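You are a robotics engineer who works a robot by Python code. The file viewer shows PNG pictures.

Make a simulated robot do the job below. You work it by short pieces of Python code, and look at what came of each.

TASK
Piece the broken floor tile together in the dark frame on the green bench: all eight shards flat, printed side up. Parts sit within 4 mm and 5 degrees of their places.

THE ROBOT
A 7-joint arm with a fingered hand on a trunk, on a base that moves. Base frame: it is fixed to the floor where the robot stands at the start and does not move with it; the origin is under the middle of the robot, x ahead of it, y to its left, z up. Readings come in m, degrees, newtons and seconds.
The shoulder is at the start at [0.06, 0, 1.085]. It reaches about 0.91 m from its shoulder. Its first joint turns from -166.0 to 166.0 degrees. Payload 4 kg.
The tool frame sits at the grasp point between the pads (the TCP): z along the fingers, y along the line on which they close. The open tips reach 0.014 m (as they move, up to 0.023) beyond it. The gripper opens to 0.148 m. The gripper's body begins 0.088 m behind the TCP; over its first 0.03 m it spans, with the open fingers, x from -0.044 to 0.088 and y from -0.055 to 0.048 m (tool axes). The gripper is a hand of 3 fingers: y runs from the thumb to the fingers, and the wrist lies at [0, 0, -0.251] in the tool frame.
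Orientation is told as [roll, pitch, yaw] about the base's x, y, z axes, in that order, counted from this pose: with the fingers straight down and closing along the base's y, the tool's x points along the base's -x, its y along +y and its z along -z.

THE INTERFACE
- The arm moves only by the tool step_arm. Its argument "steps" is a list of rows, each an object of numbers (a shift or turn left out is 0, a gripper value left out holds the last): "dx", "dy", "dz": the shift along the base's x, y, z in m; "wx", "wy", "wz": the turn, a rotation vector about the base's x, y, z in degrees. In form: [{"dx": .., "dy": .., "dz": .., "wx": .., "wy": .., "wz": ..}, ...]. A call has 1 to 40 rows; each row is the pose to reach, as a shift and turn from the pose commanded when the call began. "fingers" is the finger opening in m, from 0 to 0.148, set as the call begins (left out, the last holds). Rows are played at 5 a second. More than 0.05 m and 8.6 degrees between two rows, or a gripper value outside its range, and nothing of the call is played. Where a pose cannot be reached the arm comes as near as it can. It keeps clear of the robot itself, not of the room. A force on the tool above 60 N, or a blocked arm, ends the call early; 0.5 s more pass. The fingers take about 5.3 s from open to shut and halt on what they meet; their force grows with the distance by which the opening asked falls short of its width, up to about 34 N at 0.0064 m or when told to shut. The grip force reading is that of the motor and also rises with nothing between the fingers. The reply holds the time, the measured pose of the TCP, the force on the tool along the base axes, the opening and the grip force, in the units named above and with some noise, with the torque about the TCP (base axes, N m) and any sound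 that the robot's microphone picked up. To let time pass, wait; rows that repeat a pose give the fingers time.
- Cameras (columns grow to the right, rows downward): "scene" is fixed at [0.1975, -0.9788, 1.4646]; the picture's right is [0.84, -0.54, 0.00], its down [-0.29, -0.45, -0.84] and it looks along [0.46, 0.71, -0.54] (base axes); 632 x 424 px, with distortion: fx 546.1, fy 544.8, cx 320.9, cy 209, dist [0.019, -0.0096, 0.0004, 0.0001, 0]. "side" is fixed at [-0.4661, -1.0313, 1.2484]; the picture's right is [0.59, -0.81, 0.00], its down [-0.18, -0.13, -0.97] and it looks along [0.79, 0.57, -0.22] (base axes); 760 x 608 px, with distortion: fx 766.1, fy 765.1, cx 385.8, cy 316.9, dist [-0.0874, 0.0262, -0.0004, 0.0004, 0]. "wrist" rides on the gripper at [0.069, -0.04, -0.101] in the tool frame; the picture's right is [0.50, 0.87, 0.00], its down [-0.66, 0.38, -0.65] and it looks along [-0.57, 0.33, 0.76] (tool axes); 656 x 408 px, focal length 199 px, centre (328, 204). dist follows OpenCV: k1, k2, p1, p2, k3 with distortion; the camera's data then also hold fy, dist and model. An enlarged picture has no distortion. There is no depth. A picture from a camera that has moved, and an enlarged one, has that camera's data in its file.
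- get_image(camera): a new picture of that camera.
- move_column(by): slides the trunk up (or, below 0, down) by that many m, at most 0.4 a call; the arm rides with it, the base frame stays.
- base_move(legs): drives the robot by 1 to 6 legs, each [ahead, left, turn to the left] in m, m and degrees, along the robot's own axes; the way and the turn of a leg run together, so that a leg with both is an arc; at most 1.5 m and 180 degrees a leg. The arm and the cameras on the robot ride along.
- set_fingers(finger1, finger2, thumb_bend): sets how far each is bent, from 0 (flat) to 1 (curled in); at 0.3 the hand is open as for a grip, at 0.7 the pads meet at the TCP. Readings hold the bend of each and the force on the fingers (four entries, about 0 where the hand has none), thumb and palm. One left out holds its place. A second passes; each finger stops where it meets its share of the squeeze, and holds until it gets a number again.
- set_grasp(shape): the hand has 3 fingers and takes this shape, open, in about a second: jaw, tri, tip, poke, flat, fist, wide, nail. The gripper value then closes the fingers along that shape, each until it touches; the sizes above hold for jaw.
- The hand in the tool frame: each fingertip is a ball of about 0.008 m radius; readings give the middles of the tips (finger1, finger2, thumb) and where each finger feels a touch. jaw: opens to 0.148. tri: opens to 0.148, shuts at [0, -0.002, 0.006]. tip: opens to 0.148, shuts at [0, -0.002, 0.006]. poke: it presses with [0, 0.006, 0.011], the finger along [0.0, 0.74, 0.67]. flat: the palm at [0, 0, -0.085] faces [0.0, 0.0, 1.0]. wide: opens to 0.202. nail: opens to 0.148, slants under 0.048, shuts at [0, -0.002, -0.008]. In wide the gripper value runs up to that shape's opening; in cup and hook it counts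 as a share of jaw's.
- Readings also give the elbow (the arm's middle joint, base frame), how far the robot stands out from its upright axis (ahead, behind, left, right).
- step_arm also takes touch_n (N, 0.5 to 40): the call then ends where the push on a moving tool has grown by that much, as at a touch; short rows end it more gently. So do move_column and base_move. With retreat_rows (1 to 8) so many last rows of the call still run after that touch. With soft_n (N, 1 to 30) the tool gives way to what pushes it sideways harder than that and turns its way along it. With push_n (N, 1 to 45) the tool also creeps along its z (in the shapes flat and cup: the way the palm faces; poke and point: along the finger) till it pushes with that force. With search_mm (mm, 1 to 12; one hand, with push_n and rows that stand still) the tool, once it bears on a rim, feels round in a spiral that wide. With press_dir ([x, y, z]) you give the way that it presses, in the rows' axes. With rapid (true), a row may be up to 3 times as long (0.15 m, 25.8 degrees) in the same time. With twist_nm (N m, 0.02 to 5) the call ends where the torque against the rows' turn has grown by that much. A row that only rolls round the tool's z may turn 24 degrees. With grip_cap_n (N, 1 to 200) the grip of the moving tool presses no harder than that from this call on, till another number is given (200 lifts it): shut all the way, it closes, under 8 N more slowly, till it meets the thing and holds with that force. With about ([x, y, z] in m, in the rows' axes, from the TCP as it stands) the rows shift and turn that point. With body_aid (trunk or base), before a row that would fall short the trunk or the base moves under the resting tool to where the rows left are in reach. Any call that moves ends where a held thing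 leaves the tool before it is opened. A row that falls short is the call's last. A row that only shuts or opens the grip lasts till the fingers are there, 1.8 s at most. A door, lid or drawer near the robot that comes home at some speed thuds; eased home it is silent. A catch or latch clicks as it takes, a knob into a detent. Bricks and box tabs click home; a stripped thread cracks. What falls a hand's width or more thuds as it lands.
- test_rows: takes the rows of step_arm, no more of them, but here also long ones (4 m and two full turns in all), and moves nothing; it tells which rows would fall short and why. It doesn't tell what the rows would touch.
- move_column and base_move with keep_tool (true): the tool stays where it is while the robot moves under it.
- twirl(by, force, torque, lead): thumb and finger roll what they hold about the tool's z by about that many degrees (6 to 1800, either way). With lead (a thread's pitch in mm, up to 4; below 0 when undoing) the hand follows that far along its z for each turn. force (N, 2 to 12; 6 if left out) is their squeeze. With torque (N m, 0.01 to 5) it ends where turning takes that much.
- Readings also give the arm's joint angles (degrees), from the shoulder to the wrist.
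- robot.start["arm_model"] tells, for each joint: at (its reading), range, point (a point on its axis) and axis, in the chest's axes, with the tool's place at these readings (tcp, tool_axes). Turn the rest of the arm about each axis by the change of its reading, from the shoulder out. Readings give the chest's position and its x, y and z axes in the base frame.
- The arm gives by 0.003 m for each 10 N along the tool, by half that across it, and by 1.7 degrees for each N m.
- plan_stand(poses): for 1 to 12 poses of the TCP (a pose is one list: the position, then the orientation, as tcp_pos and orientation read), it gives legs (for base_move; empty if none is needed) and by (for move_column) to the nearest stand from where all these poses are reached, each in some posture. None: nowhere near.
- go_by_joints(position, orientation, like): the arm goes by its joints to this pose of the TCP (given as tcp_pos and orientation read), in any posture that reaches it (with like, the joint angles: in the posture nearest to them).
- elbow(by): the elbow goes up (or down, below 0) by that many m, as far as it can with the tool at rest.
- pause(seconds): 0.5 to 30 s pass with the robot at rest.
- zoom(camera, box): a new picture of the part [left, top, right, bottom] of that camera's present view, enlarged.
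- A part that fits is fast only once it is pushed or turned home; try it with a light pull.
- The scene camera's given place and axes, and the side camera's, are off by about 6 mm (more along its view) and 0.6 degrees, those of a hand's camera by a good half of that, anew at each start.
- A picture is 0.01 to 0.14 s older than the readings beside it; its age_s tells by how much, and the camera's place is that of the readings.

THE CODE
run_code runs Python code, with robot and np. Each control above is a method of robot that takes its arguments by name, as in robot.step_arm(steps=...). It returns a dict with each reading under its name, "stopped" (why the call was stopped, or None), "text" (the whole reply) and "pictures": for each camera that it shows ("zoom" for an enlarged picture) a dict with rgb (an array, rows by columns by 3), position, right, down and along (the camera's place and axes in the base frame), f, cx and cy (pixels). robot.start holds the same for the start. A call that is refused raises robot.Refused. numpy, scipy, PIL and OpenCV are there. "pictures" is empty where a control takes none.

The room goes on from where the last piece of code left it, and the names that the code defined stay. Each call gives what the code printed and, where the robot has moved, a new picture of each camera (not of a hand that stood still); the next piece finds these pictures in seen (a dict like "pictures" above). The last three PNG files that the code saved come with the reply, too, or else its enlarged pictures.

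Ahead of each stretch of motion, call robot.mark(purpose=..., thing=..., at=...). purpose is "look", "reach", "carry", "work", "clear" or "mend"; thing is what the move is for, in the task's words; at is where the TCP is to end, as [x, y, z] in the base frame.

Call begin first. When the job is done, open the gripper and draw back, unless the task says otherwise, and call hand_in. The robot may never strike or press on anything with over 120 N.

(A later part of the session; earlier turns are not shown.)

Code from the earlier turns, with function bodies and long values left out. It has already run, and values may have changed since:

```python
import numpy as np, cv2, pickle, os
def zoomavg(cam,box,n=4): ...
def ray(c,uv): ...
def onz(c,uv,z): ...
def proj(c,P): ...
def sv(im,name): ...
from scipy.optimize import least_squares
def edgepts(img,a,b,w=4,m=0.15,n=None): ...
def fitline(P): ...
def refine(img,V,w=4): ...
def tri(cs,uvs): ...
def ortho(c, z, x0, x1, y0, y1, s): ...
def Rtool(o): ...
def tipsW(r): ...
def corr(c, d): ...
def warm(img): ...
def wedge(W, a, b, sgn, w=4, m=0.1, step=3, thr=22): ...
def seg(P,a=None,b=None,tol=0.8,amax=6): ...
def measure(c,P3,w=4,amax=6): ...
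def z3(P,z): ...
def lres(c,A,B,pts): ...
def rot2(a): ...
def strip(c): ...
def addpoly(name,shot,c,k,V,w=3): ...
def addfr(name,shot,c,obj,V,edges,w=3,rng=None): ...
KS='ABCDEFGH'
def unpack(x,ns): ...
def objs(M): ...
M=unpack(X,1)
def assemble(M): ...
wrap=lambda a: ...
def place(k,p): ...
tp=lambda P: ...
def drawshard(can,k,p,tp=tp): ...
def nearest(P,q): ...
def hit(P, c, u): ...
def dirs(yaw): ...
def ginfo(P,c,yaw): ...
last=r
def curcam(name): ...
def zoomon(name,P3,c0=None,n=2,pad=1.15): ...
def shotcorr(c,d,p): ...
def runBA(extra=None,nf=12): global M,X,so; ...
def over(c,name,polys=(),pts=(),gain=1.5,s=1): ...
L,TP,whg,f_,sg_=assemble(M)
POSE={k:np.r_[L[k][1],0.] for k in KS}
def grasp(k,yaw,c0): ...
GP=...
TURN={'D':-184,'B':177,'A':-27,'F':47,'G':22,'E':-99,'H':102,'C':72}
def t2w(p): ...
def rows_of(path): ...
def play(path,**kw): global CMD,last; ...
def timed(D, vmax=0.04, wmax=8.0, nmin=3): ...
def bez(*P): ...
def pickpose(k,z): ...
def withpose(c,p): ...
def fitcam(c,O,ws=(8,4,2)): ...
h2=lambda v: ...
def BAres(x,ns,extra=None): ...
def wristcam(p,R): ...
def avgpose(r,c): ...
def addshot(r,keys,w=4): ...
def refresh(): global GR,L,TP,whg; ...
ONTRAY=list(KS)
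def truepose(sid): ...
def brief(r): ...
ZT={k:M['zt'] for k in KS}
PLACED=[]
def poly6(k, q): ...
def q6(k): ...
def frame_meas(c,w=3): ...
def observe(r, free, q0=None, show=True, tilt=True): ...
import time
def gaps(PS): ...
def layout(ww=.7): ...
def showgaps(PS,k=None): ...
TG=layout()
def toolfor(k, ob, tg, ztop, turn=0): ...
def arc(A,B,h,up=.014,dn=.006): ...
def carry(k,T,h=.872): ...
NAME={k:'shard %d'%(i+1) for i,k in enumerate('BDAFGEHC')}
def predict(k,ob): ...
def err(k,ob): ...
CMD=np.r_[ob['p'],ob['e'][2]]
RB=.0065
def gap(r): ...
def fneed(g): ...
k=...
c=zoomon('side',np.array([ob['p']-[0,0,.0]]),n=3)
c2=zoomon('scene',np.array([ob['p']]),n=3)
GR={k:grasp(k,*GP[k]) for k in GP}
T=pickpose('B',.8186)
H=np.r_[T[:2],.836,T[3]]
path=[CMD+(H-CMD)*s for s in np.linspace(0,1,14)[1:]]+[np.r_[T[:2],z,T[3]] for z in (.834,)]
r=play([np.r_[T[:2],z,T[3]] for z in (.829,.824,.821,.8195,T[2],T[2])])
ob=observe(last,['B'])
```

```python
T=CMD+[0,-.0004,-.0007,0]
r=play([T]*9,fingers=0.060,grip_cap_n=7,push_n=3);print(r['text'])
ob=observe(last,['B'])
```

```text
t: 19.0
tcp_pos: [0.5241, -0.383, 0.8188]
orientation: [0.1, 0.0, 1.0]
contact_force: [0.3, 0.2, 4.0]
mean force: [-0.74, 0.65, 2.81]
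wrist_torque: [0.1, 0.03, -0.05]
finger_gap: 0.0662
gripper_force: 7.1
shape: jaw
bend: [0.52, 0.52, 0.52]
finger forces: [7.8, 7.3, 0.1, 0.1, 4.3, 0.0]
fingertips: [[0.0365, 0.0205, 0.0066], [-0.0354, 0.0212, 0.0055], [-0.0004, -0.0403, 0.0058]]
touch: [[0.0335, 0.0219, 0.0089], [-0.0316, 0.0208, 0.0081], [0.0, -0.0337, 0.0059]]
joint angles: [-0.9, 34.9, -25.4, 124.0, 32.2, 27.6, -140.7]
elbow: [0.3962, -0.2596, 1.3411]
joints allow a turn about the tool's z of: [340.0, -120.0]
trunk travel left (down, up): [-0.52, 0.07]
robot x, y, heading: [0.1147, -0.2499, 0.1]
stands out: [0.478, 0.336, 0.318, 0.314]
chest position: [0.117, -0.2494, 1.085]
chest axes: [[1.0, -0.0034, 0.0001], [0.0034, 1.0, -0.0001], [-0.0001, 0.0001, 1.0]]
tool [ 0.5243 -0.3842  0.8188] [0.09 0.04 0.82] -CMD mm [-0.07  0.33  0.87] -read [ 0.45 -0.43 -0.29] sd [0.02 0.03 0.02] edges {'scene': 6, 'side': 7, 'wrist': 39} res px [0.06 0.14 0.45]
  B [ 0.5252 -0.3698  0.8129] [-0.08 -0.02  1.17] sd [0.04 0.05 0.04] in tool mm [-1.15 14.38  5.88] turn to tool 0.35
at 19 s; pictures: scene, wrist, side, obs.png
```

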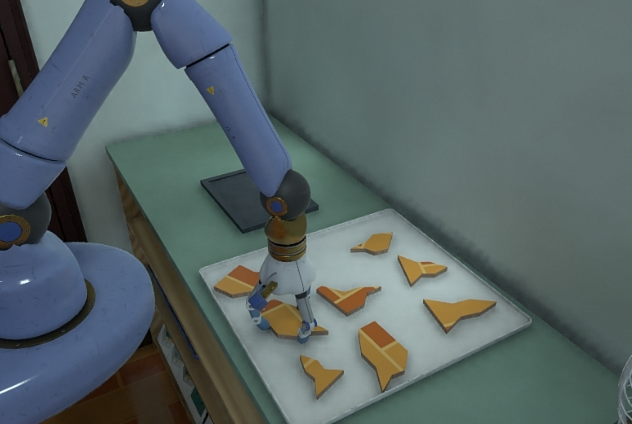

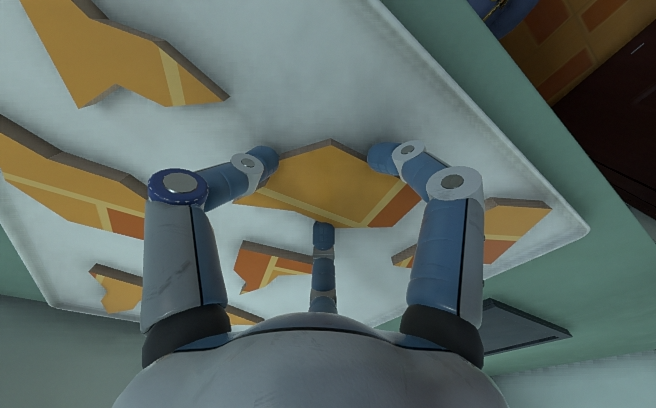

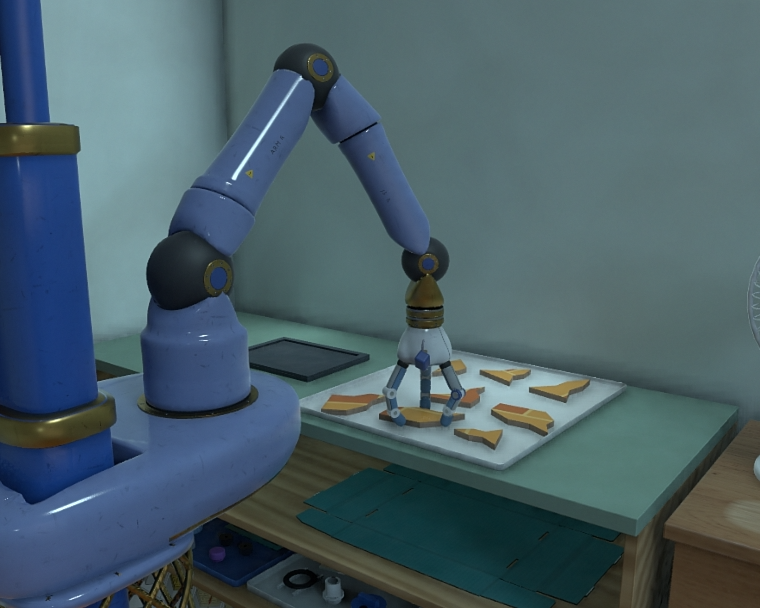

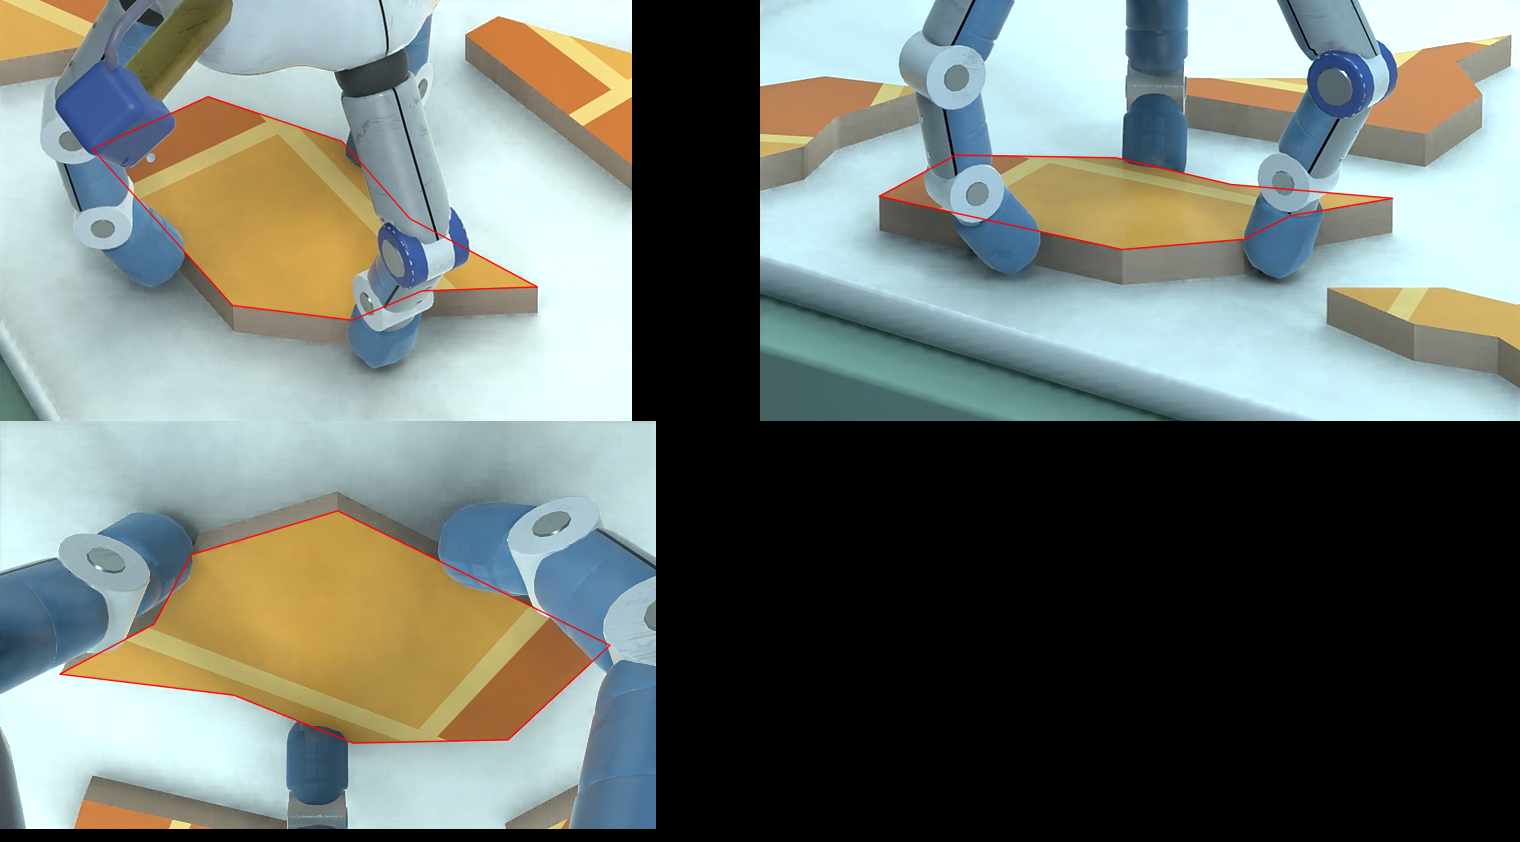

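```python
k='B'
T=toolfor(k,ob,TG[k],.8115+.016,TURN[k])
robot.mark(purpose='carry',thing=NAME[k],at=[float(T[0]),float(T[1]),.828])
r=play([CMD+[0,0,d,0] for d in(.002,.005,.009,.013)]);print(r['text'])
ONTRAY.remove(k)
ob=observe(last,[k],predict(k,ob))
```

```text
t: 20.1
tcp_pos: [0.526, -0.3834, 0.8307]
orientation: [0.0, 0.0, 1.0]
contact_force: [0.8, -1.0, -1.3]
wrist_torque: [-0.02, 0.03, 0.01]
finger_gap: 0.0662
gripper_force: 7.0
shape: jaw
bend: [0.52, 0.52, 0.52]
finger forces: [5.2, 5.3, 0.0, 0.1, 4.5, 0.0]
fingertips: [[0.0362, 0.0206, 0.0053], [-0.0357, 0.0203, 0.005], [-0.0004, -0.0403, 0.0058]]
touch: [[0.0309, 0.0221, 0.0055], [-0.0303, 0.0214, 0.0048], [-0.0002, -0.0347, 0.0051]]
joint angles: [-2.1, 33.2, -26.8, 124.2, 30.6, 29.0, -139.3]
elbow: [0.3892, -0.2587, 1.3499]
joints allow a turn about the tool's z of: [340.0, -120.0]
trunk travel left (down, up): [-0.52, 0.07]
robot x, y, heading: [0.1147, -0.2499, 0.1]
stands out: [0.479, 0.336, 0.318, 0.314]
chest position: [0.1172, -0.2494, 1.085]
chest axes: [[1.0, -0.0033, -0.0001], [0.0033, 1.0, 0.0], [0.0001, 0.0, 1.0]]
tool [ 0.5245 -0.3845  0.8304] [-0.04 -0.06  0.86] -CMD mm [ 0.2  -0.02 -0.48] -read [-1.02 -0.39 -0.06] sd [0.02 0.03 0.02] edges {'scene': 6, 'side': 7, 'wrist': 39} res px [0.1  0.63 1.11]
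  B [ 0.5258 -0.37    0.8239] [-0.36 -0.15  1.  ] sd [0.05 0.07 0.04] in tool mm [-1.46 14.53  6.51] turn to tool 0.14
at 20 s; pictures: scene, wrist, side, obs.png
```

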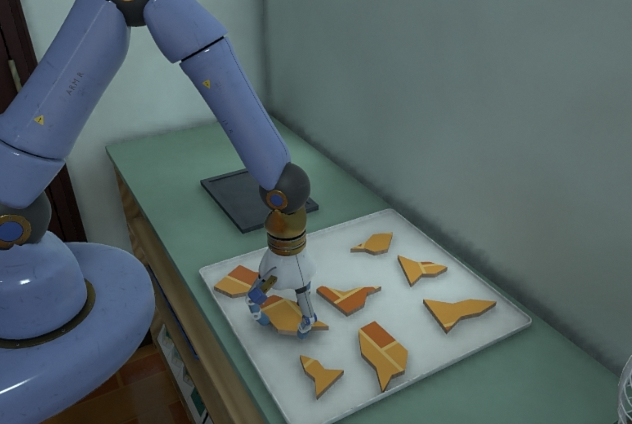

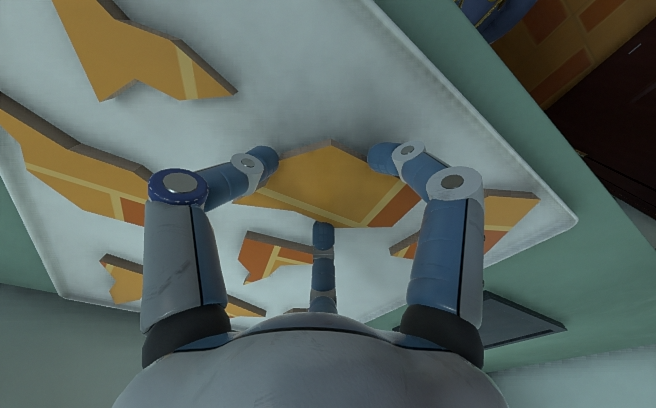

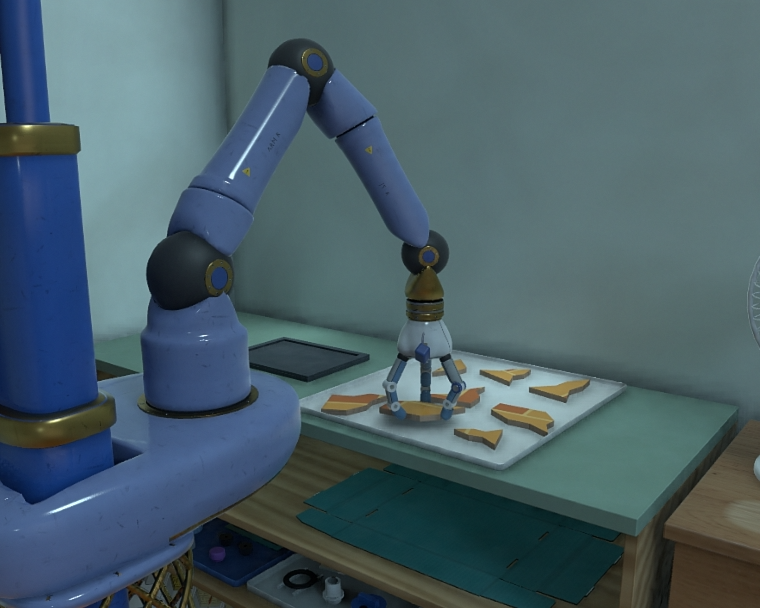

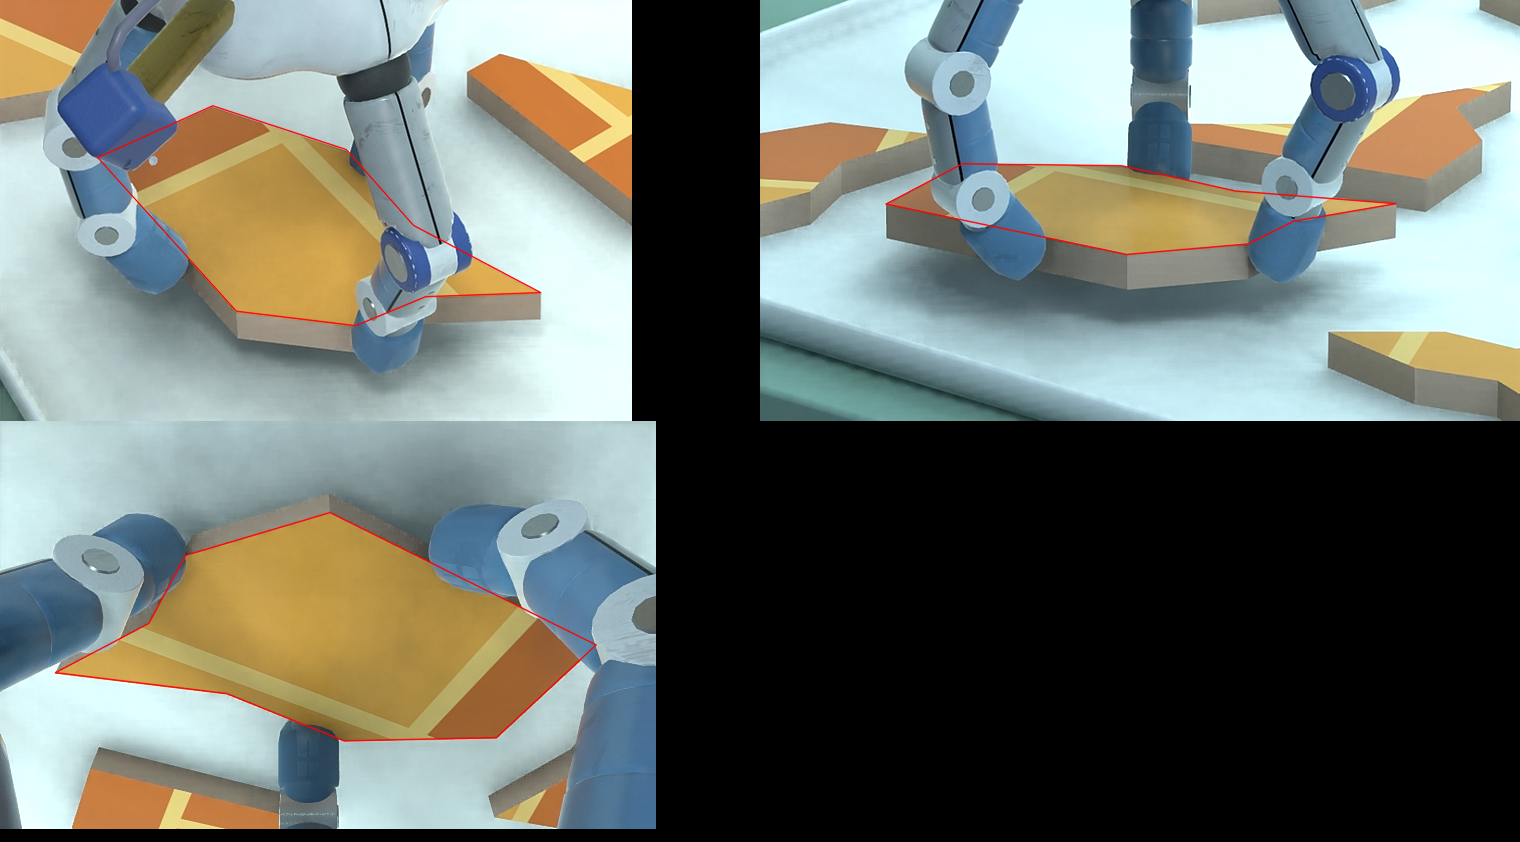

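```python
time.sleep(1)
ob=observe(last,[k],predict(k,ob),show=False)
```

```text
tool [ 0.5245 -0.3845  0.8304] [-0.04 -0.06  0.87] -CMD mm [ 0.2  -0.02 -0.48] -read [-1.02 -0.39 -0.06] sd [0.02 0.03 0.02] edges {'scene': 6, 'side': 7, 'wrist': 39} res px [0.11 0.64 1.05]
  B [ 0.5258 -0.37    0.8239] [-0.36 -0.14  1.02] sd [0.05 0.07 0.04] in tool mm [-1.46 14.54  6.53] turn to tool 0.16
at 20 s; pictures: 353_zoom.png, 354_zoom.png, 355_zoom.png
```

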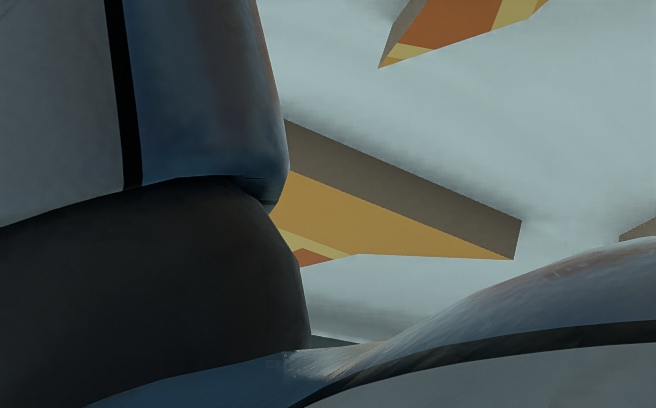

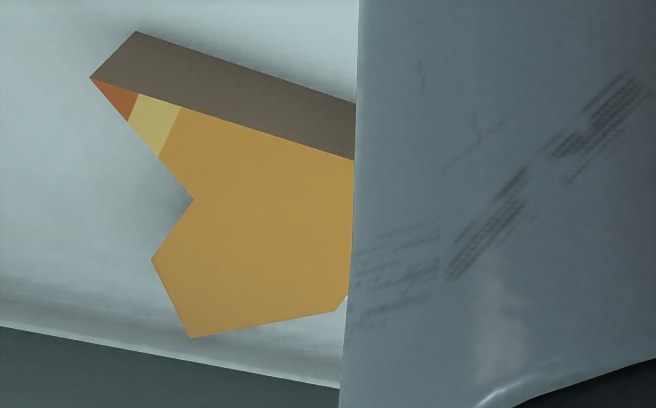

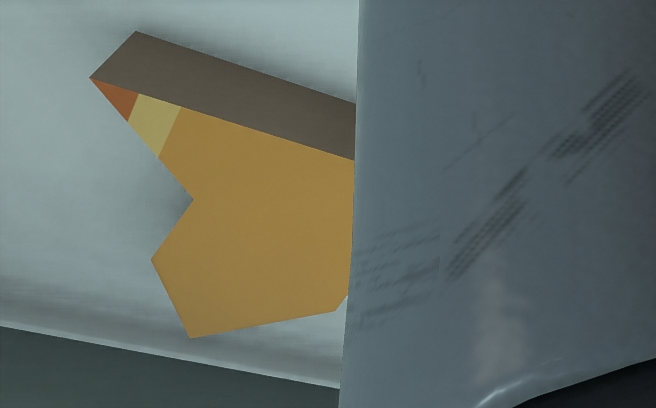

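```python
def carry(k,T,h=.855,lift=(.002,.005,.009,.014,.020)):
    pre=[CMD+[0,0,d,0] for d in lift]
    path=np.r_[pre,timed(arc(pre[-1],T,h,.001,.002),vmax=.036,wmax=8.3),[T]]
    t=robot.test_rows(steps=rows_of(path))['text'];print(len(path),t.split('\n')[0])
    assert 'every row is in reach' in t,t
    robot.mark(purpose='carry',thing=NAME[k],at=[float(T[0]),float(T[1]),float(T[2]-.005)])
    r=play(path);brief(r);return r
T=toolfor(k,ob,TG[k],.8115+.015,TURN[k]);print(T)
carry(k,T,lift=(.003,.007));print(last['joint angles'],last.get('touch'))
if last['stopped'] is None: ob=observe(last,[k],predict(k,ob));err(k,ob)
```

```text
[   0.7281   -0.0027    0.8335 -183.0596]
29 every row is in reach
{'stopped': None, 't': 26.0, 'tcp_pos': [0.7272, -0.0029, 0.8317], 'orientation': [-0.1, -0.2, 177.3], 'contact_force': [-0.3, -0.9, -1.9], 'finger_gap': 0.0662, 'gripper_force': 7.2, 'finger forces': [6.3, 6.3, 0.0, 0.0, 3.6, 0.0], 'fingertips': [[0.0362, 0.0206, 0.0053], [-0.0355, 0.0204, 0.0058], [0.0002, -0.0398, 0.006]]} [   0.7281   -0.0027    0.8335 -183.0596] ['touch: [[0.0306, 0.0211, 0.0058], [-0.0299, 0.0208, 0.0051], [-0.0001, -0.034, 0.0058]]']
[-50.1, 74.4, -61.0, 61.5, 61.5, 73.8, 89.4] [[0.0306, 0.0211, 0.0058], [-0.0299, 0.0208, 0.0051], [-0.0001, -0.034, 0.0058]]
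tool [ 0.7281 -0.0038  0.8326] [  -0.14   -0.23 -182.84] -CMD mm [-0.06 -1.04 -0.89] -read [0.77 0.63 0.83] sd [0.08 0.07 0.04] edges {'scene': 7, 'side': 6, 'wrist': 42} res px [0.09 0.23 0.62]
  B [ 0.7262 -0.0184  0.8271] [   0.61    0.06 -182.69] sd [0.07 0.07 0.03] in tool mm [-1.11 14.71  5.49] turn to tool 0.15
  off target mm [ 0.19 -1.21] deg 0.47
{'Bw0': (-0.46, -0.14), 'Bw3': (0.16, 0.93)}
at 26 s; pictures: scene, wrist, side, obs.png
```

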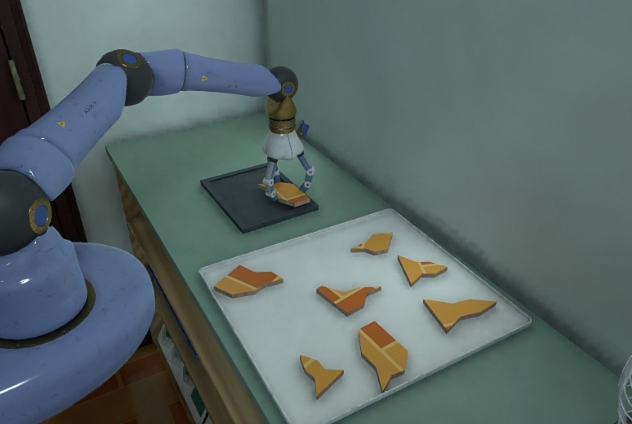

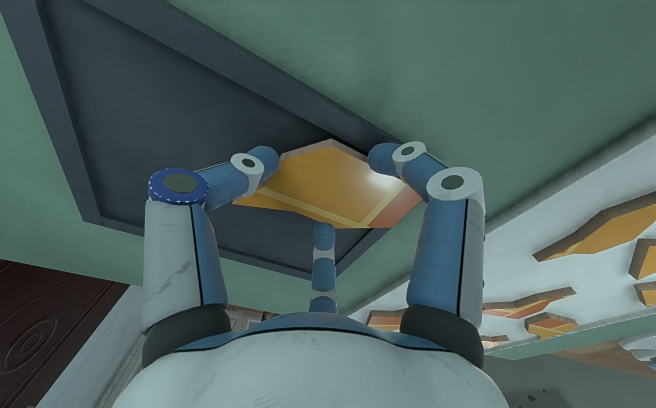

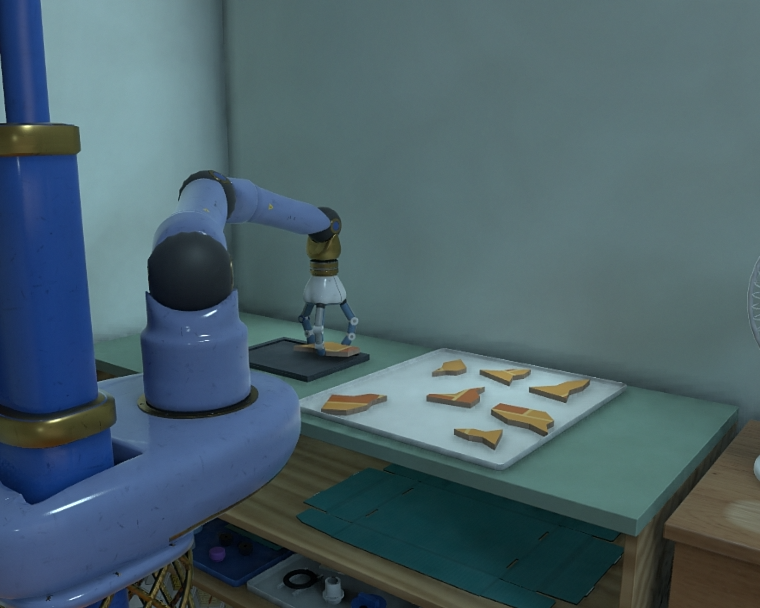

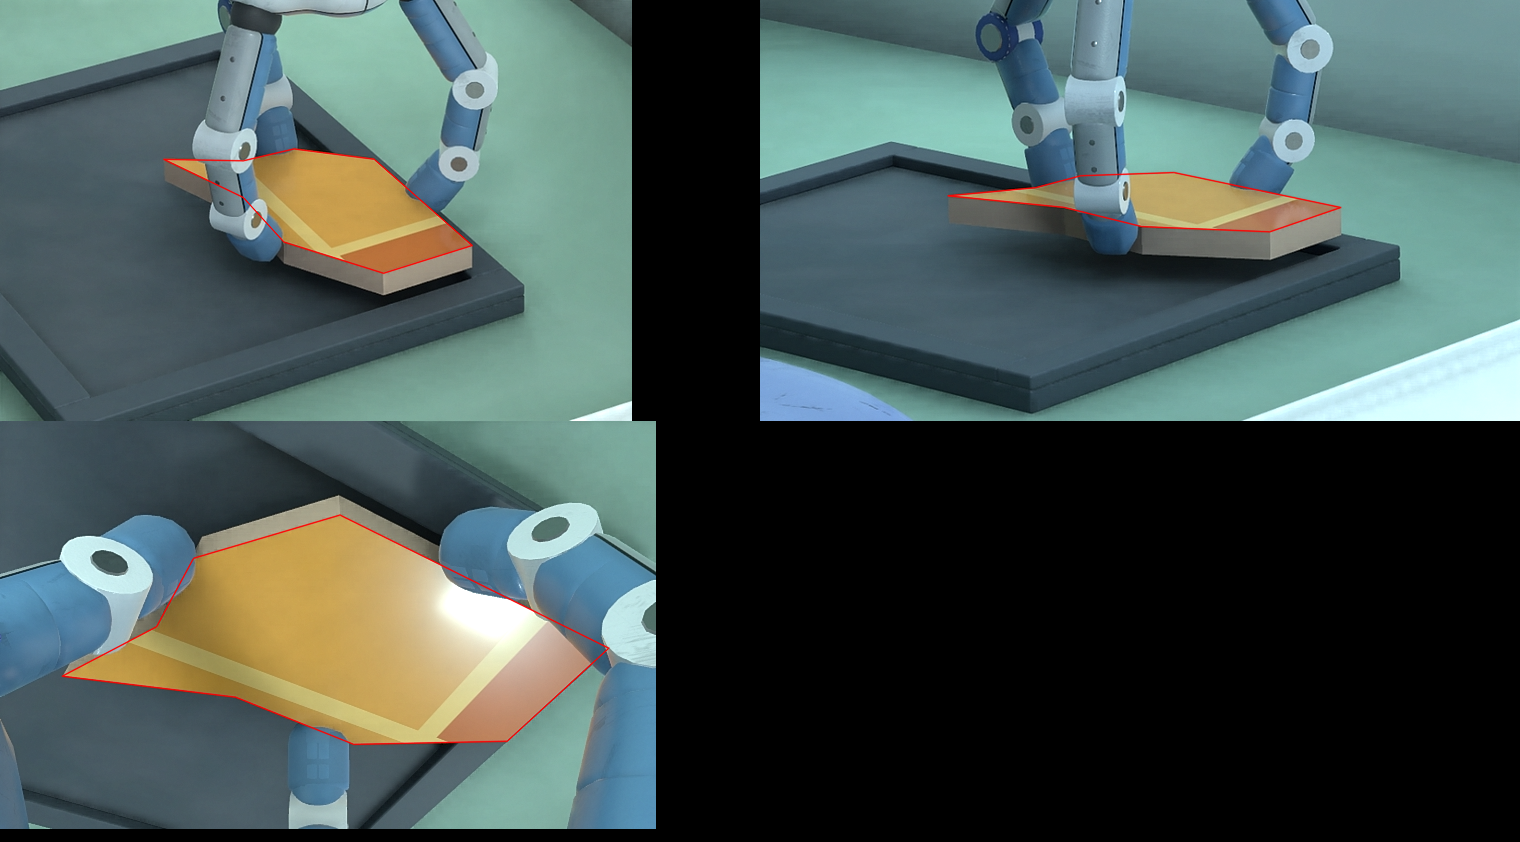

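```python
O=objs(M);T_=[]
for box in ([60,190,170,258],[270,215,380,283],[200,45,310,113],[0,0,110,68]):
    c=withpose(zoomavg('wrist',box,3),ob['wq']);im=np.clip(c['rgb']*2.2,0,255).astype(np.uint8)
    for nm,col in(('fi',(255,0,0)),('ff',(255,255,0)),('fo',(255,0,255))):
        F=O[nm];F=np.concatenate([F[i]+(F[(i+1)%4]-F[i])*np.linspace(0,1,40)[:,None] for i in range(4)]);F=F[(F-c['position'])@c['along']>.03]
        for u in proj(c,F): cv2.circle(im,tuple((u*16).round().astype(int)),16,col,-1,cv2.LINE_AA,4)
    T_.append(im)
sv(np.vstack([np.hstack(T_[:2]),np.hstack(T_[2:])]),'s1.png')
```

```text
at 26 s; pictures: s1.png
```

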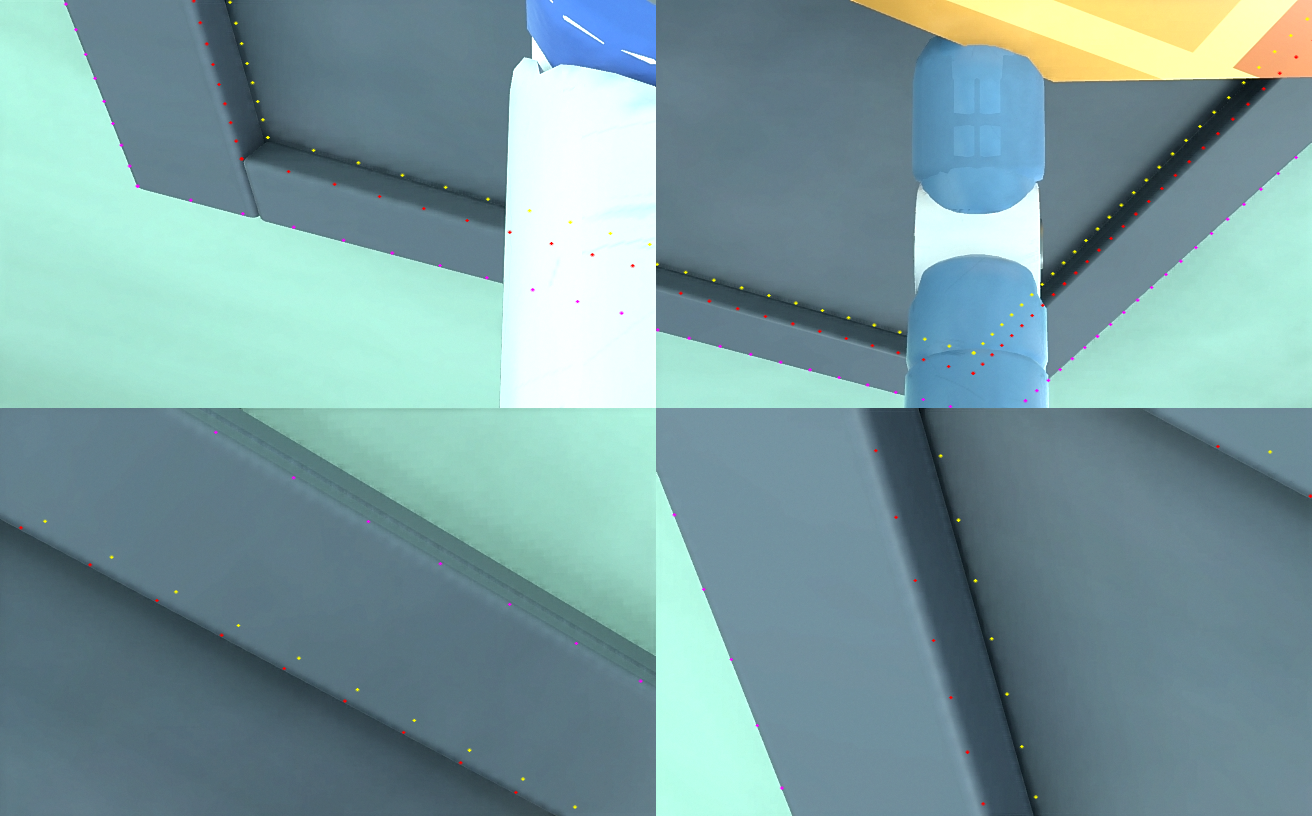

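```python
def lower(k,ob,ztool,off=(0,0),n=4,**kw):
    T=toolfor(k,ob,TG[k]+np.r_[off,0],0);T[2]=ob['cmd'][2]+ztool-ob['p'][2];A=CMD.copy();path=[]
    for i in range(1,n+1):
        s=min(1,i/(n/2));q=A+(T-A)*s;q[2]=A[2]+(T[2]-A[2])*np.sin(i/n*np.pi/2);path.append(q)
    r=play(path+[T],**kw);brief(r);return r
lower(k,ob,.8280,(-.0001,.0001))
ob=observe(last,[k],predict(k,ob));err(k,ob)
```

```text
{'stopped': None, 't': 27.1, 'tcp_pos': [0.7294, -0.0016, 0.8276], 'orientation': [-0.2, -0.1, 176.7], 'contact_force': [-0.6, -0.6, -0.5], 'finger_gap': 0.0662, 'gripper_force': 6.6, 'finger forces': [6.5, 6.3, 0.1, 0.1, 3.6, 0.0], 'fingertips': [[0.0362, 0.0206, 0.0053], [-0.0355, 0.0204, 0.0058], [0.0002, -0.0398, 0.006]]} [   0.728    -0.0014    0.8289 -183.5305] ['touch: [[0.0312, 0.0206, 0.0059], [-0.0295, 0.0218, 0.0044], [0.0001, -0.0337, 0.0052]]']
tool [ 0.7284 -0.002   0.828 ] [  -0.21   -0.19 -183.31] -CMD mm [ 0.46 -0.54 -0.85] -read [-0.59  0.5  -0.01] sd [0.08 0.07 0.04] edges {'scene': 7, 'side': 6, 'wrist': 42} res px [0.09 0.25 1.02]
  B [ 0.7262 -0.0167  0.8221] [   0.61    0.13 -183.24] sd [0.07 0.07 0.03] in tool mm [-1.36 14.89  5.9 ] turn to tool 0.07
  off target mm [0.16 0.44] deg -0.08
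{'Bw0': (1.21, 1.27), 'Bw3': (0.74, 0.77)}
at 27 s; pictures: scene, wrist, side, obs.png
```

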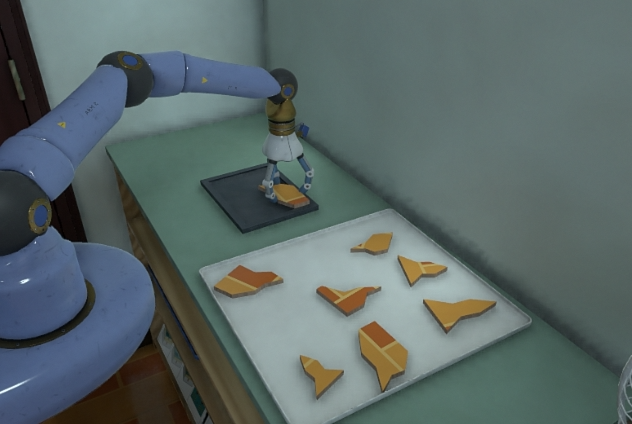

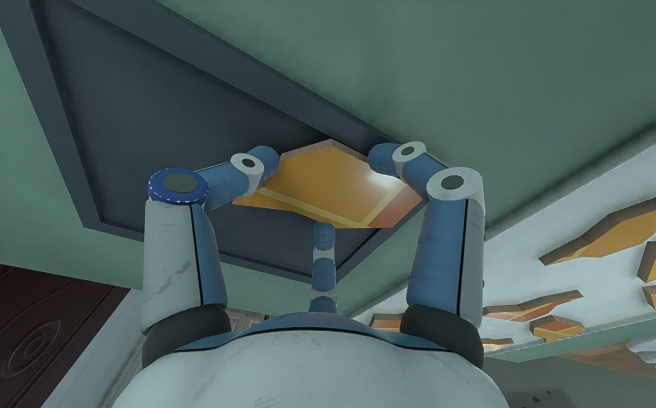

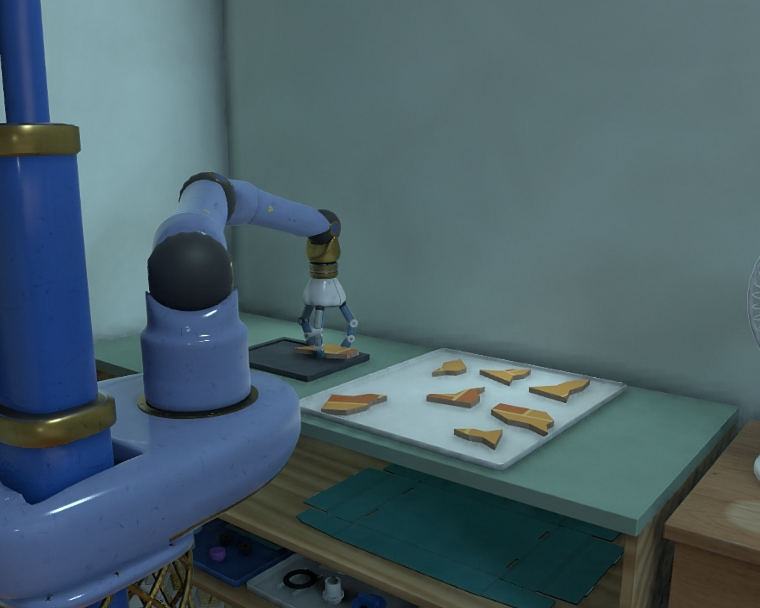

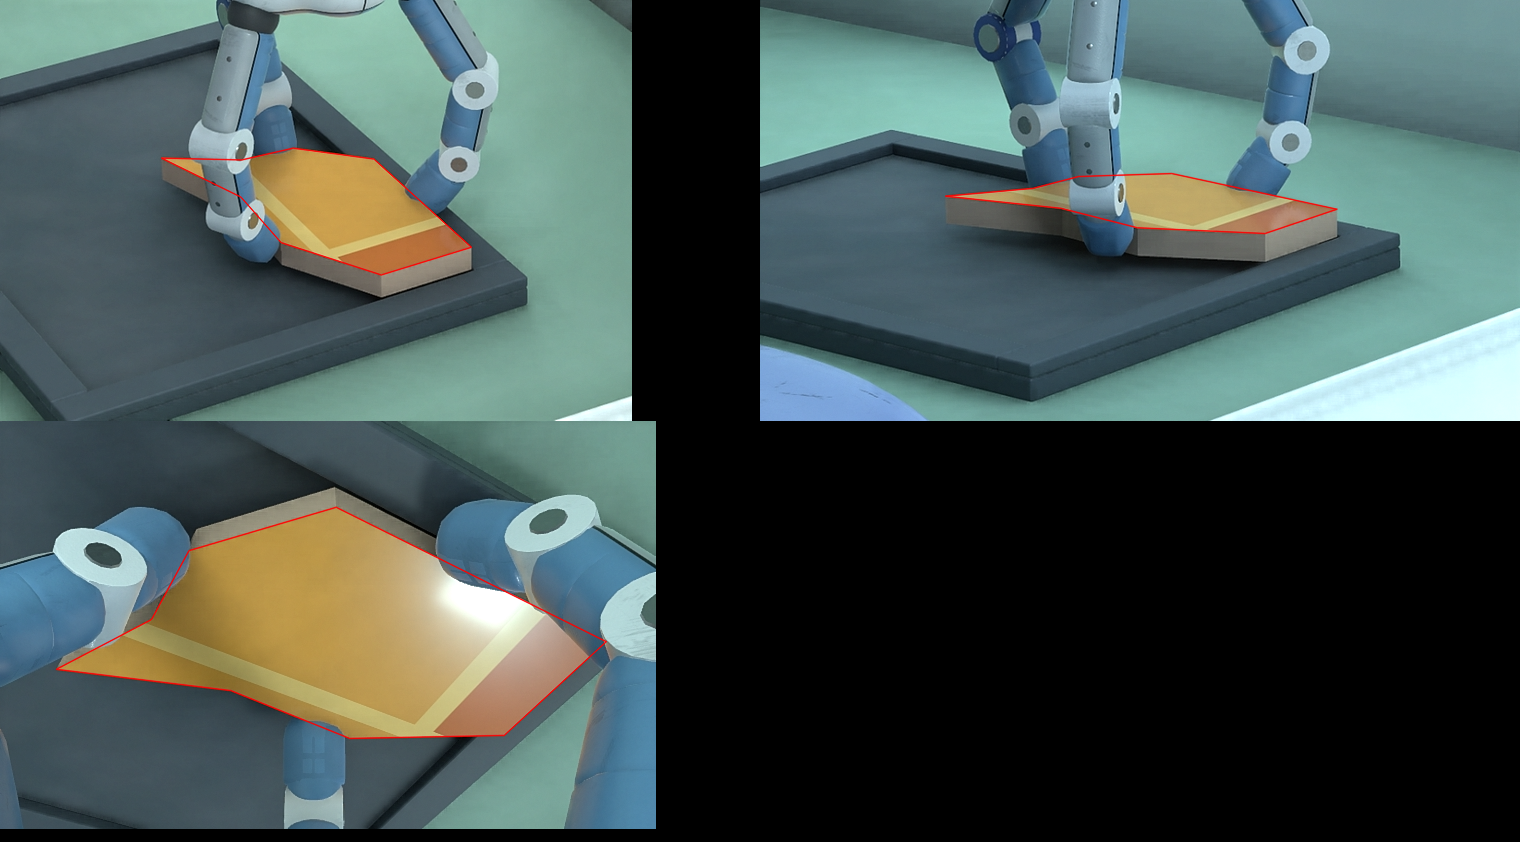

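```python
def release(k,ob,dg=.011):
    robot.mark(purpose='clear',thing=NAME[k],at=[float(v) for v in ob['p']])
    r=play([CMD,CMD],fingers=float(last['finger_gap']+dg));brief(r)
    q=ob['q'][k].copy();q[2]=.817;q[3:5]=0;o=observe(r,[k],{k:q});err(k,o);d=o['q'][k]-ob['q'][k];print('  moved mm',(d[:3]*1000).round(2),np.degrees(d[5]).round(2));return o
ob2=release(k,ob);print(last['text'])
```

```text
{'stopped': None, 't': 28.5, 'tcp_pos': [0.7294, -0.0017, 0.8281], 'orientation': [-0.2, -0.1, 176.7], 'contact_force': [-0.6, 0.5, 0.2], 'finger_gap': 0.0767, 'gripper_force': 0.1, 'finger forces': [0.0, 0.1, 0.1, 0.0, 0.0, 0.0], 'fingertips': [[0.0409, 0.0233, 0.0064], [-0.0397, 0.0226, 0.0058], [-0.0004, -0.0464, 0.0058]]} [   0.728    -0.0014    0.8289 -183.5305] []
tool [ 0.7284 -0.002   0.8285] [  -0.19   -0.18 -183.3 ] -CMD mm [ 0.42 -0.62 -0.43] -read [-0.59  0.48 -0.04] sd [0.08 0.06 0.04] edges {'scene': 7, 'side': 7, 'wrist': 41} res px [0.1  0.28 0.42]
  B [ 0.7261 -0.017   0.8168] [  -0.02    0.01 -183.41] sd [0.07 0.06 0.03] in tool mm [-1.36 15.12 11.58] turn to tool -0.11
  off target mm [0.09 0.15] deg -0.25
{'Bw0': (0.82, 0.99), 'Bw3': (0.77, 0.97)}
  moved mm [-0.07 -0.3  -5.25] -0.17
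t: 28.5
tcp_pos: [0.7294, -0.0017, 0.8281]
orientation: [-0.2, -0.1, 176.7]
contact_force: [-0.6, 0.5, 0.2]
mean force: [0.12, 0.0, -0.37]
wrist_torque: [-0.01, 0.0, 0.01]
finger_gap: 0.0767
gripper_force: 0.1
shape: jaw
bend: [0.49, 0.49, 0.49]
finger forces: [0.0, 0.1, 0.1, 0.0, 0.0, 0.0]
fingertips: [[0.0409, 0.0233, 0.0064], [-0.0397, 0.0226, 0.0058], [-0.0004, -0.0464, 0.0058]]
joint angles: [-50.0, 74.8, -60.7, 61.1, 61.6, 73.5, 90.2]
elbow: [0.4124, -0.0186, 1.1567]
joints allow a turn about the tool's z of: [80.0, -310.0]
trunk travel left (down, up): [-0.52, 0.07]
robot x, y, heading: [0.1147, -0.2499, 0.1]
stands out: [0.708, 0.336, 0.329, 0.314]
chest position: [0.1172, -0.2493, 1.0846]
chest axes: [[1.0, -0.0033, -0.0001], [0.0033, 1.0, -0.0002], [0.0001, 0.0002, 1.0]]
at 29 s; pictures: scene, wrist, side, obs.png
```

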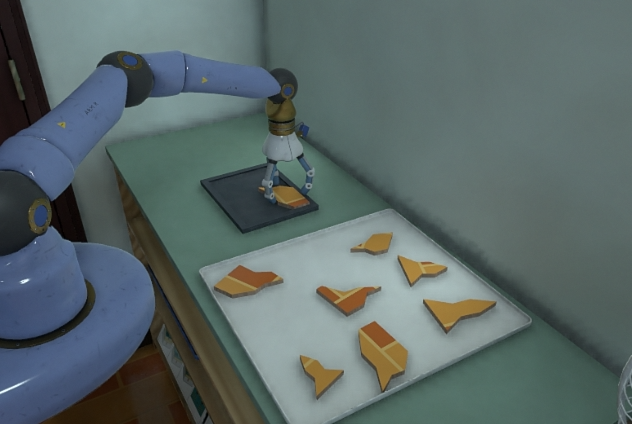

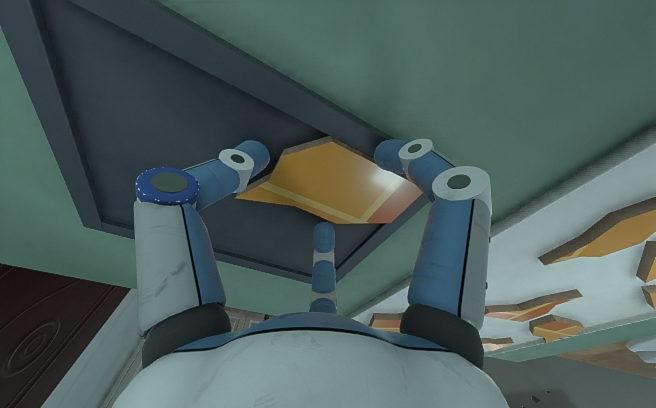

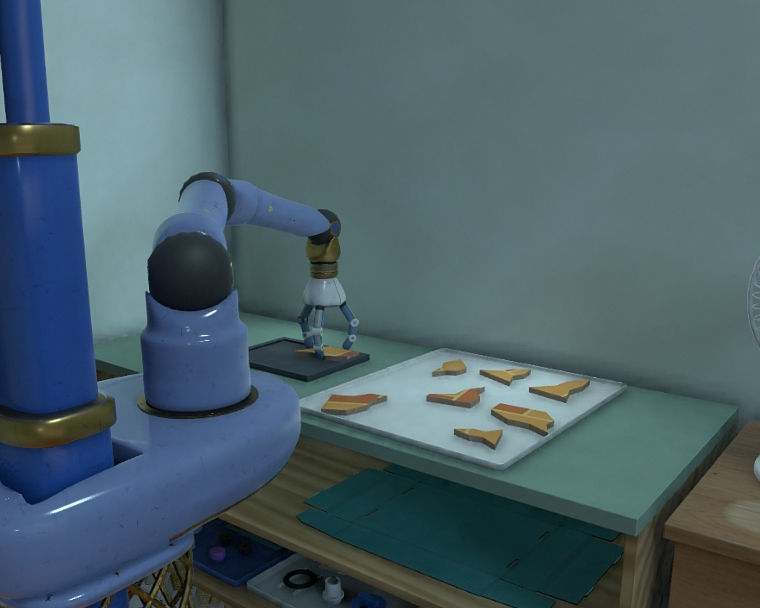

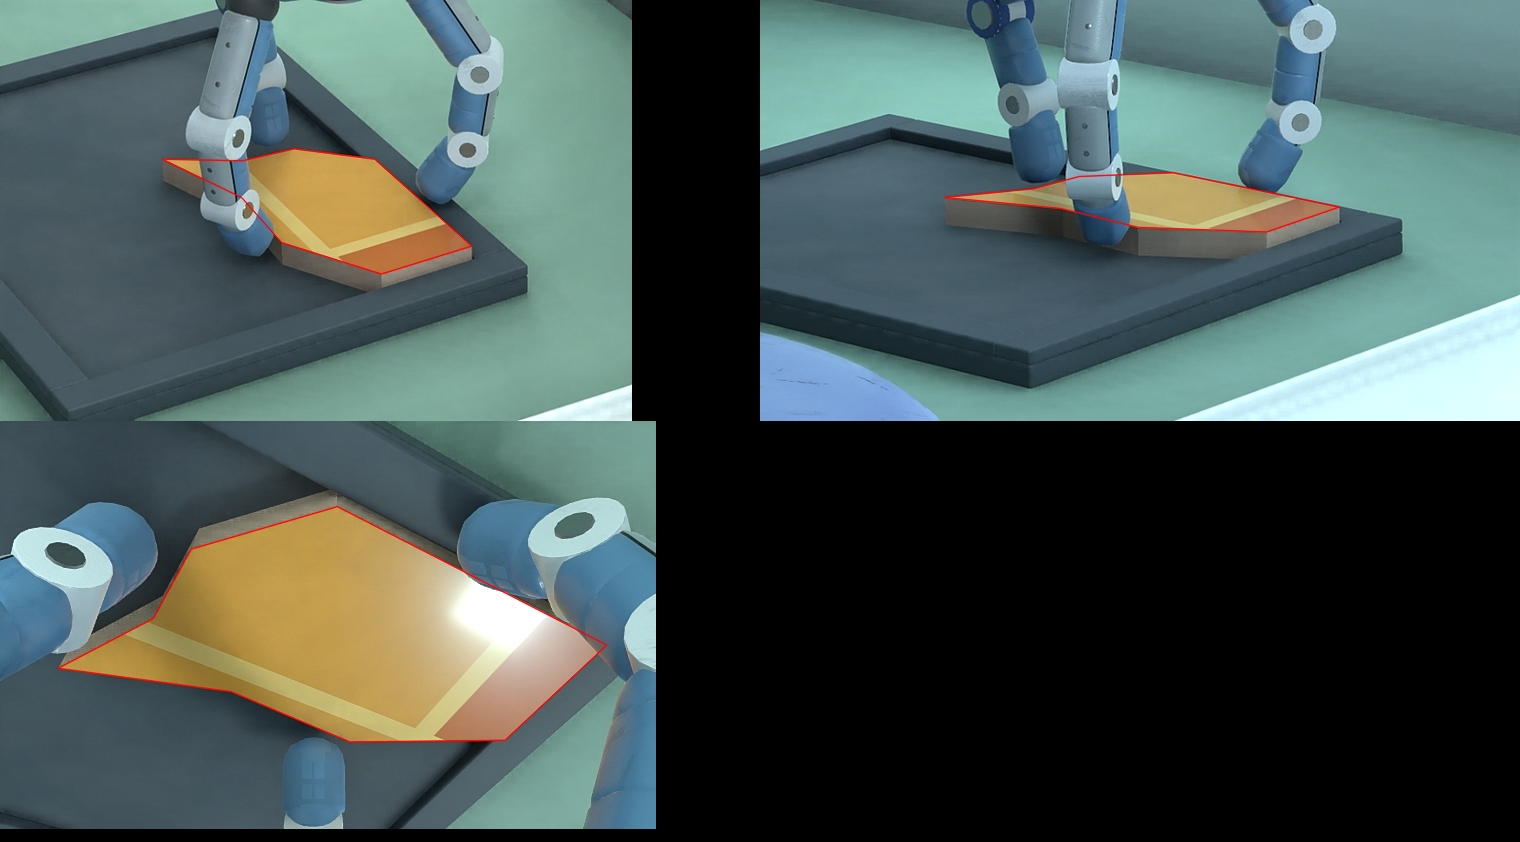

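```python
def placed(k,o):
    global TG
    POSE[k]=o['q'][k][[0,1,5]];ZT[k]=.8168
    if k not in PLACED: PLACED.append(k)
    if len(PLACED)<8: TG=layout()
placed('B',ob2)
RBS=[.0058,.0058,.0080]
def grasp(k,yaw,c0):
    global RB
    P=L[k][0];U=dirs(yaw)
    def rr(c):
        global RB
        o=[]
        for u,b in zip(U,RBS): RB=b;o.append(hit(P,c,u))
        return np.array(o)
    s=least_squares(lambda c:np.diff(rr(c))*1000,np.array(c0)/1000,x_scale=.001);r=rr(s.x)[0]
    RB=.009;r9=max(hit(P,s.x,u) for u in U)
    RB=.007;rs,o,b=ginfo(P,s.x,yaw);return dict(yaw=yaw,c=s.x,r=r,r9=r9,o=o,b=b)
def gshow(g): print('  ',g['yaw'],(g['c']*1000).round(1),round(g['r']*1000,1),round(g['r9']*1000,1),g['o'][:,0],g['o'][:,1].round(0),g['o'][:,2].round(0),g['b'].round(2),round(fneed(g)))
def reach(k,z=.8198,h=.86):
    g=GR[k];T=pickpose(k,z);ro=g['r9']+.004
    cl=min(nearest(place(j,POSE[j]),t)[0] for j in ONTRAY+PLACED if j!=k for t in T[:2]+dirs(T[3])*ro);assert cl>.016,cl
    pre=[CMD+[0,0,d,0] for d in(.004,.012)]
    path=np.r_[pre,timed(arc(pre[-1],T+[0,0,.014,0],h,.003,.004),vmax=.04,wmax=8.3),[T+[0,0,d,0] for d in(.009,.0045,.0015,0,0)]]
    t=robot.test_rows(steps=rows_of(path))['text'];print(len(path),t.split('\n')[0]);assert 'every row is in reach' in t,t
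    robot.mark(purpose='reach',thing=NAME[k],at=[float(v) for v in T[:3]])
    r=play(path,fingers=gap(ro),grip_cap_n=200);brief(r);return r
k='D';GP[k]=(-180,(1,20));TURN[k]=176;GR[k]=grasp(k,*GP[k]);gshow(GR[k])
reach(k)
ob=observe(last,[k]);print(pickpose(k,0))
```

```text
-180 [ 1.  22.5] 43.1 46.9 [0. 5. 7.] [ 32. -28.   2.] [24. 12.  6.] [ 0.49  0.52 -0.  ] 13
23 every row is in reach
{'stopped': None, 't': 33.2, 'tcp_pos': [0.6222, -0.4922, 0.8183], 'orientation': [0.1, -0.2, 180.0], 'contact_force': [0.2, 0.0, 0.9], 'finger_gap': 0.0853, 'gripper_force': 0.0, 'finger forces': [0.3, 0.0, 0.0, 0.1, 0.0, 0.1], 'fingertips': [[0.0438, 0.0243, 0.0061], [-0.0436, 0.0252, 0.0056], [-0.0003, -0.0516, 0.0058]]} [   0.6206   -0.4929    0.8198 -180.    ] []
tool [ 0.6213 -0.4916  0.819 ] [   0.24   -0.23 -180.08] -CMD mm [ 0.69  1.23 -0.81] -read [0.43 1.75 0.45] sd [0.03 0.04 0.06] edges {'scene': 6, 'side': 8, 'wrist': 19} res px [0.09 0.21 0.48]
  D [ 0.6196 -0.5153  0.8128] [ 0. -0.  0.] sd [0.05 0.04 0.03] in tool mm [-1.58 23.65  6.28] turn to tool -179.91
[   0.6206   -0.4929    0.     -180.    ]
at 33 s; pictures: scene, wrist, side, obs.png
```

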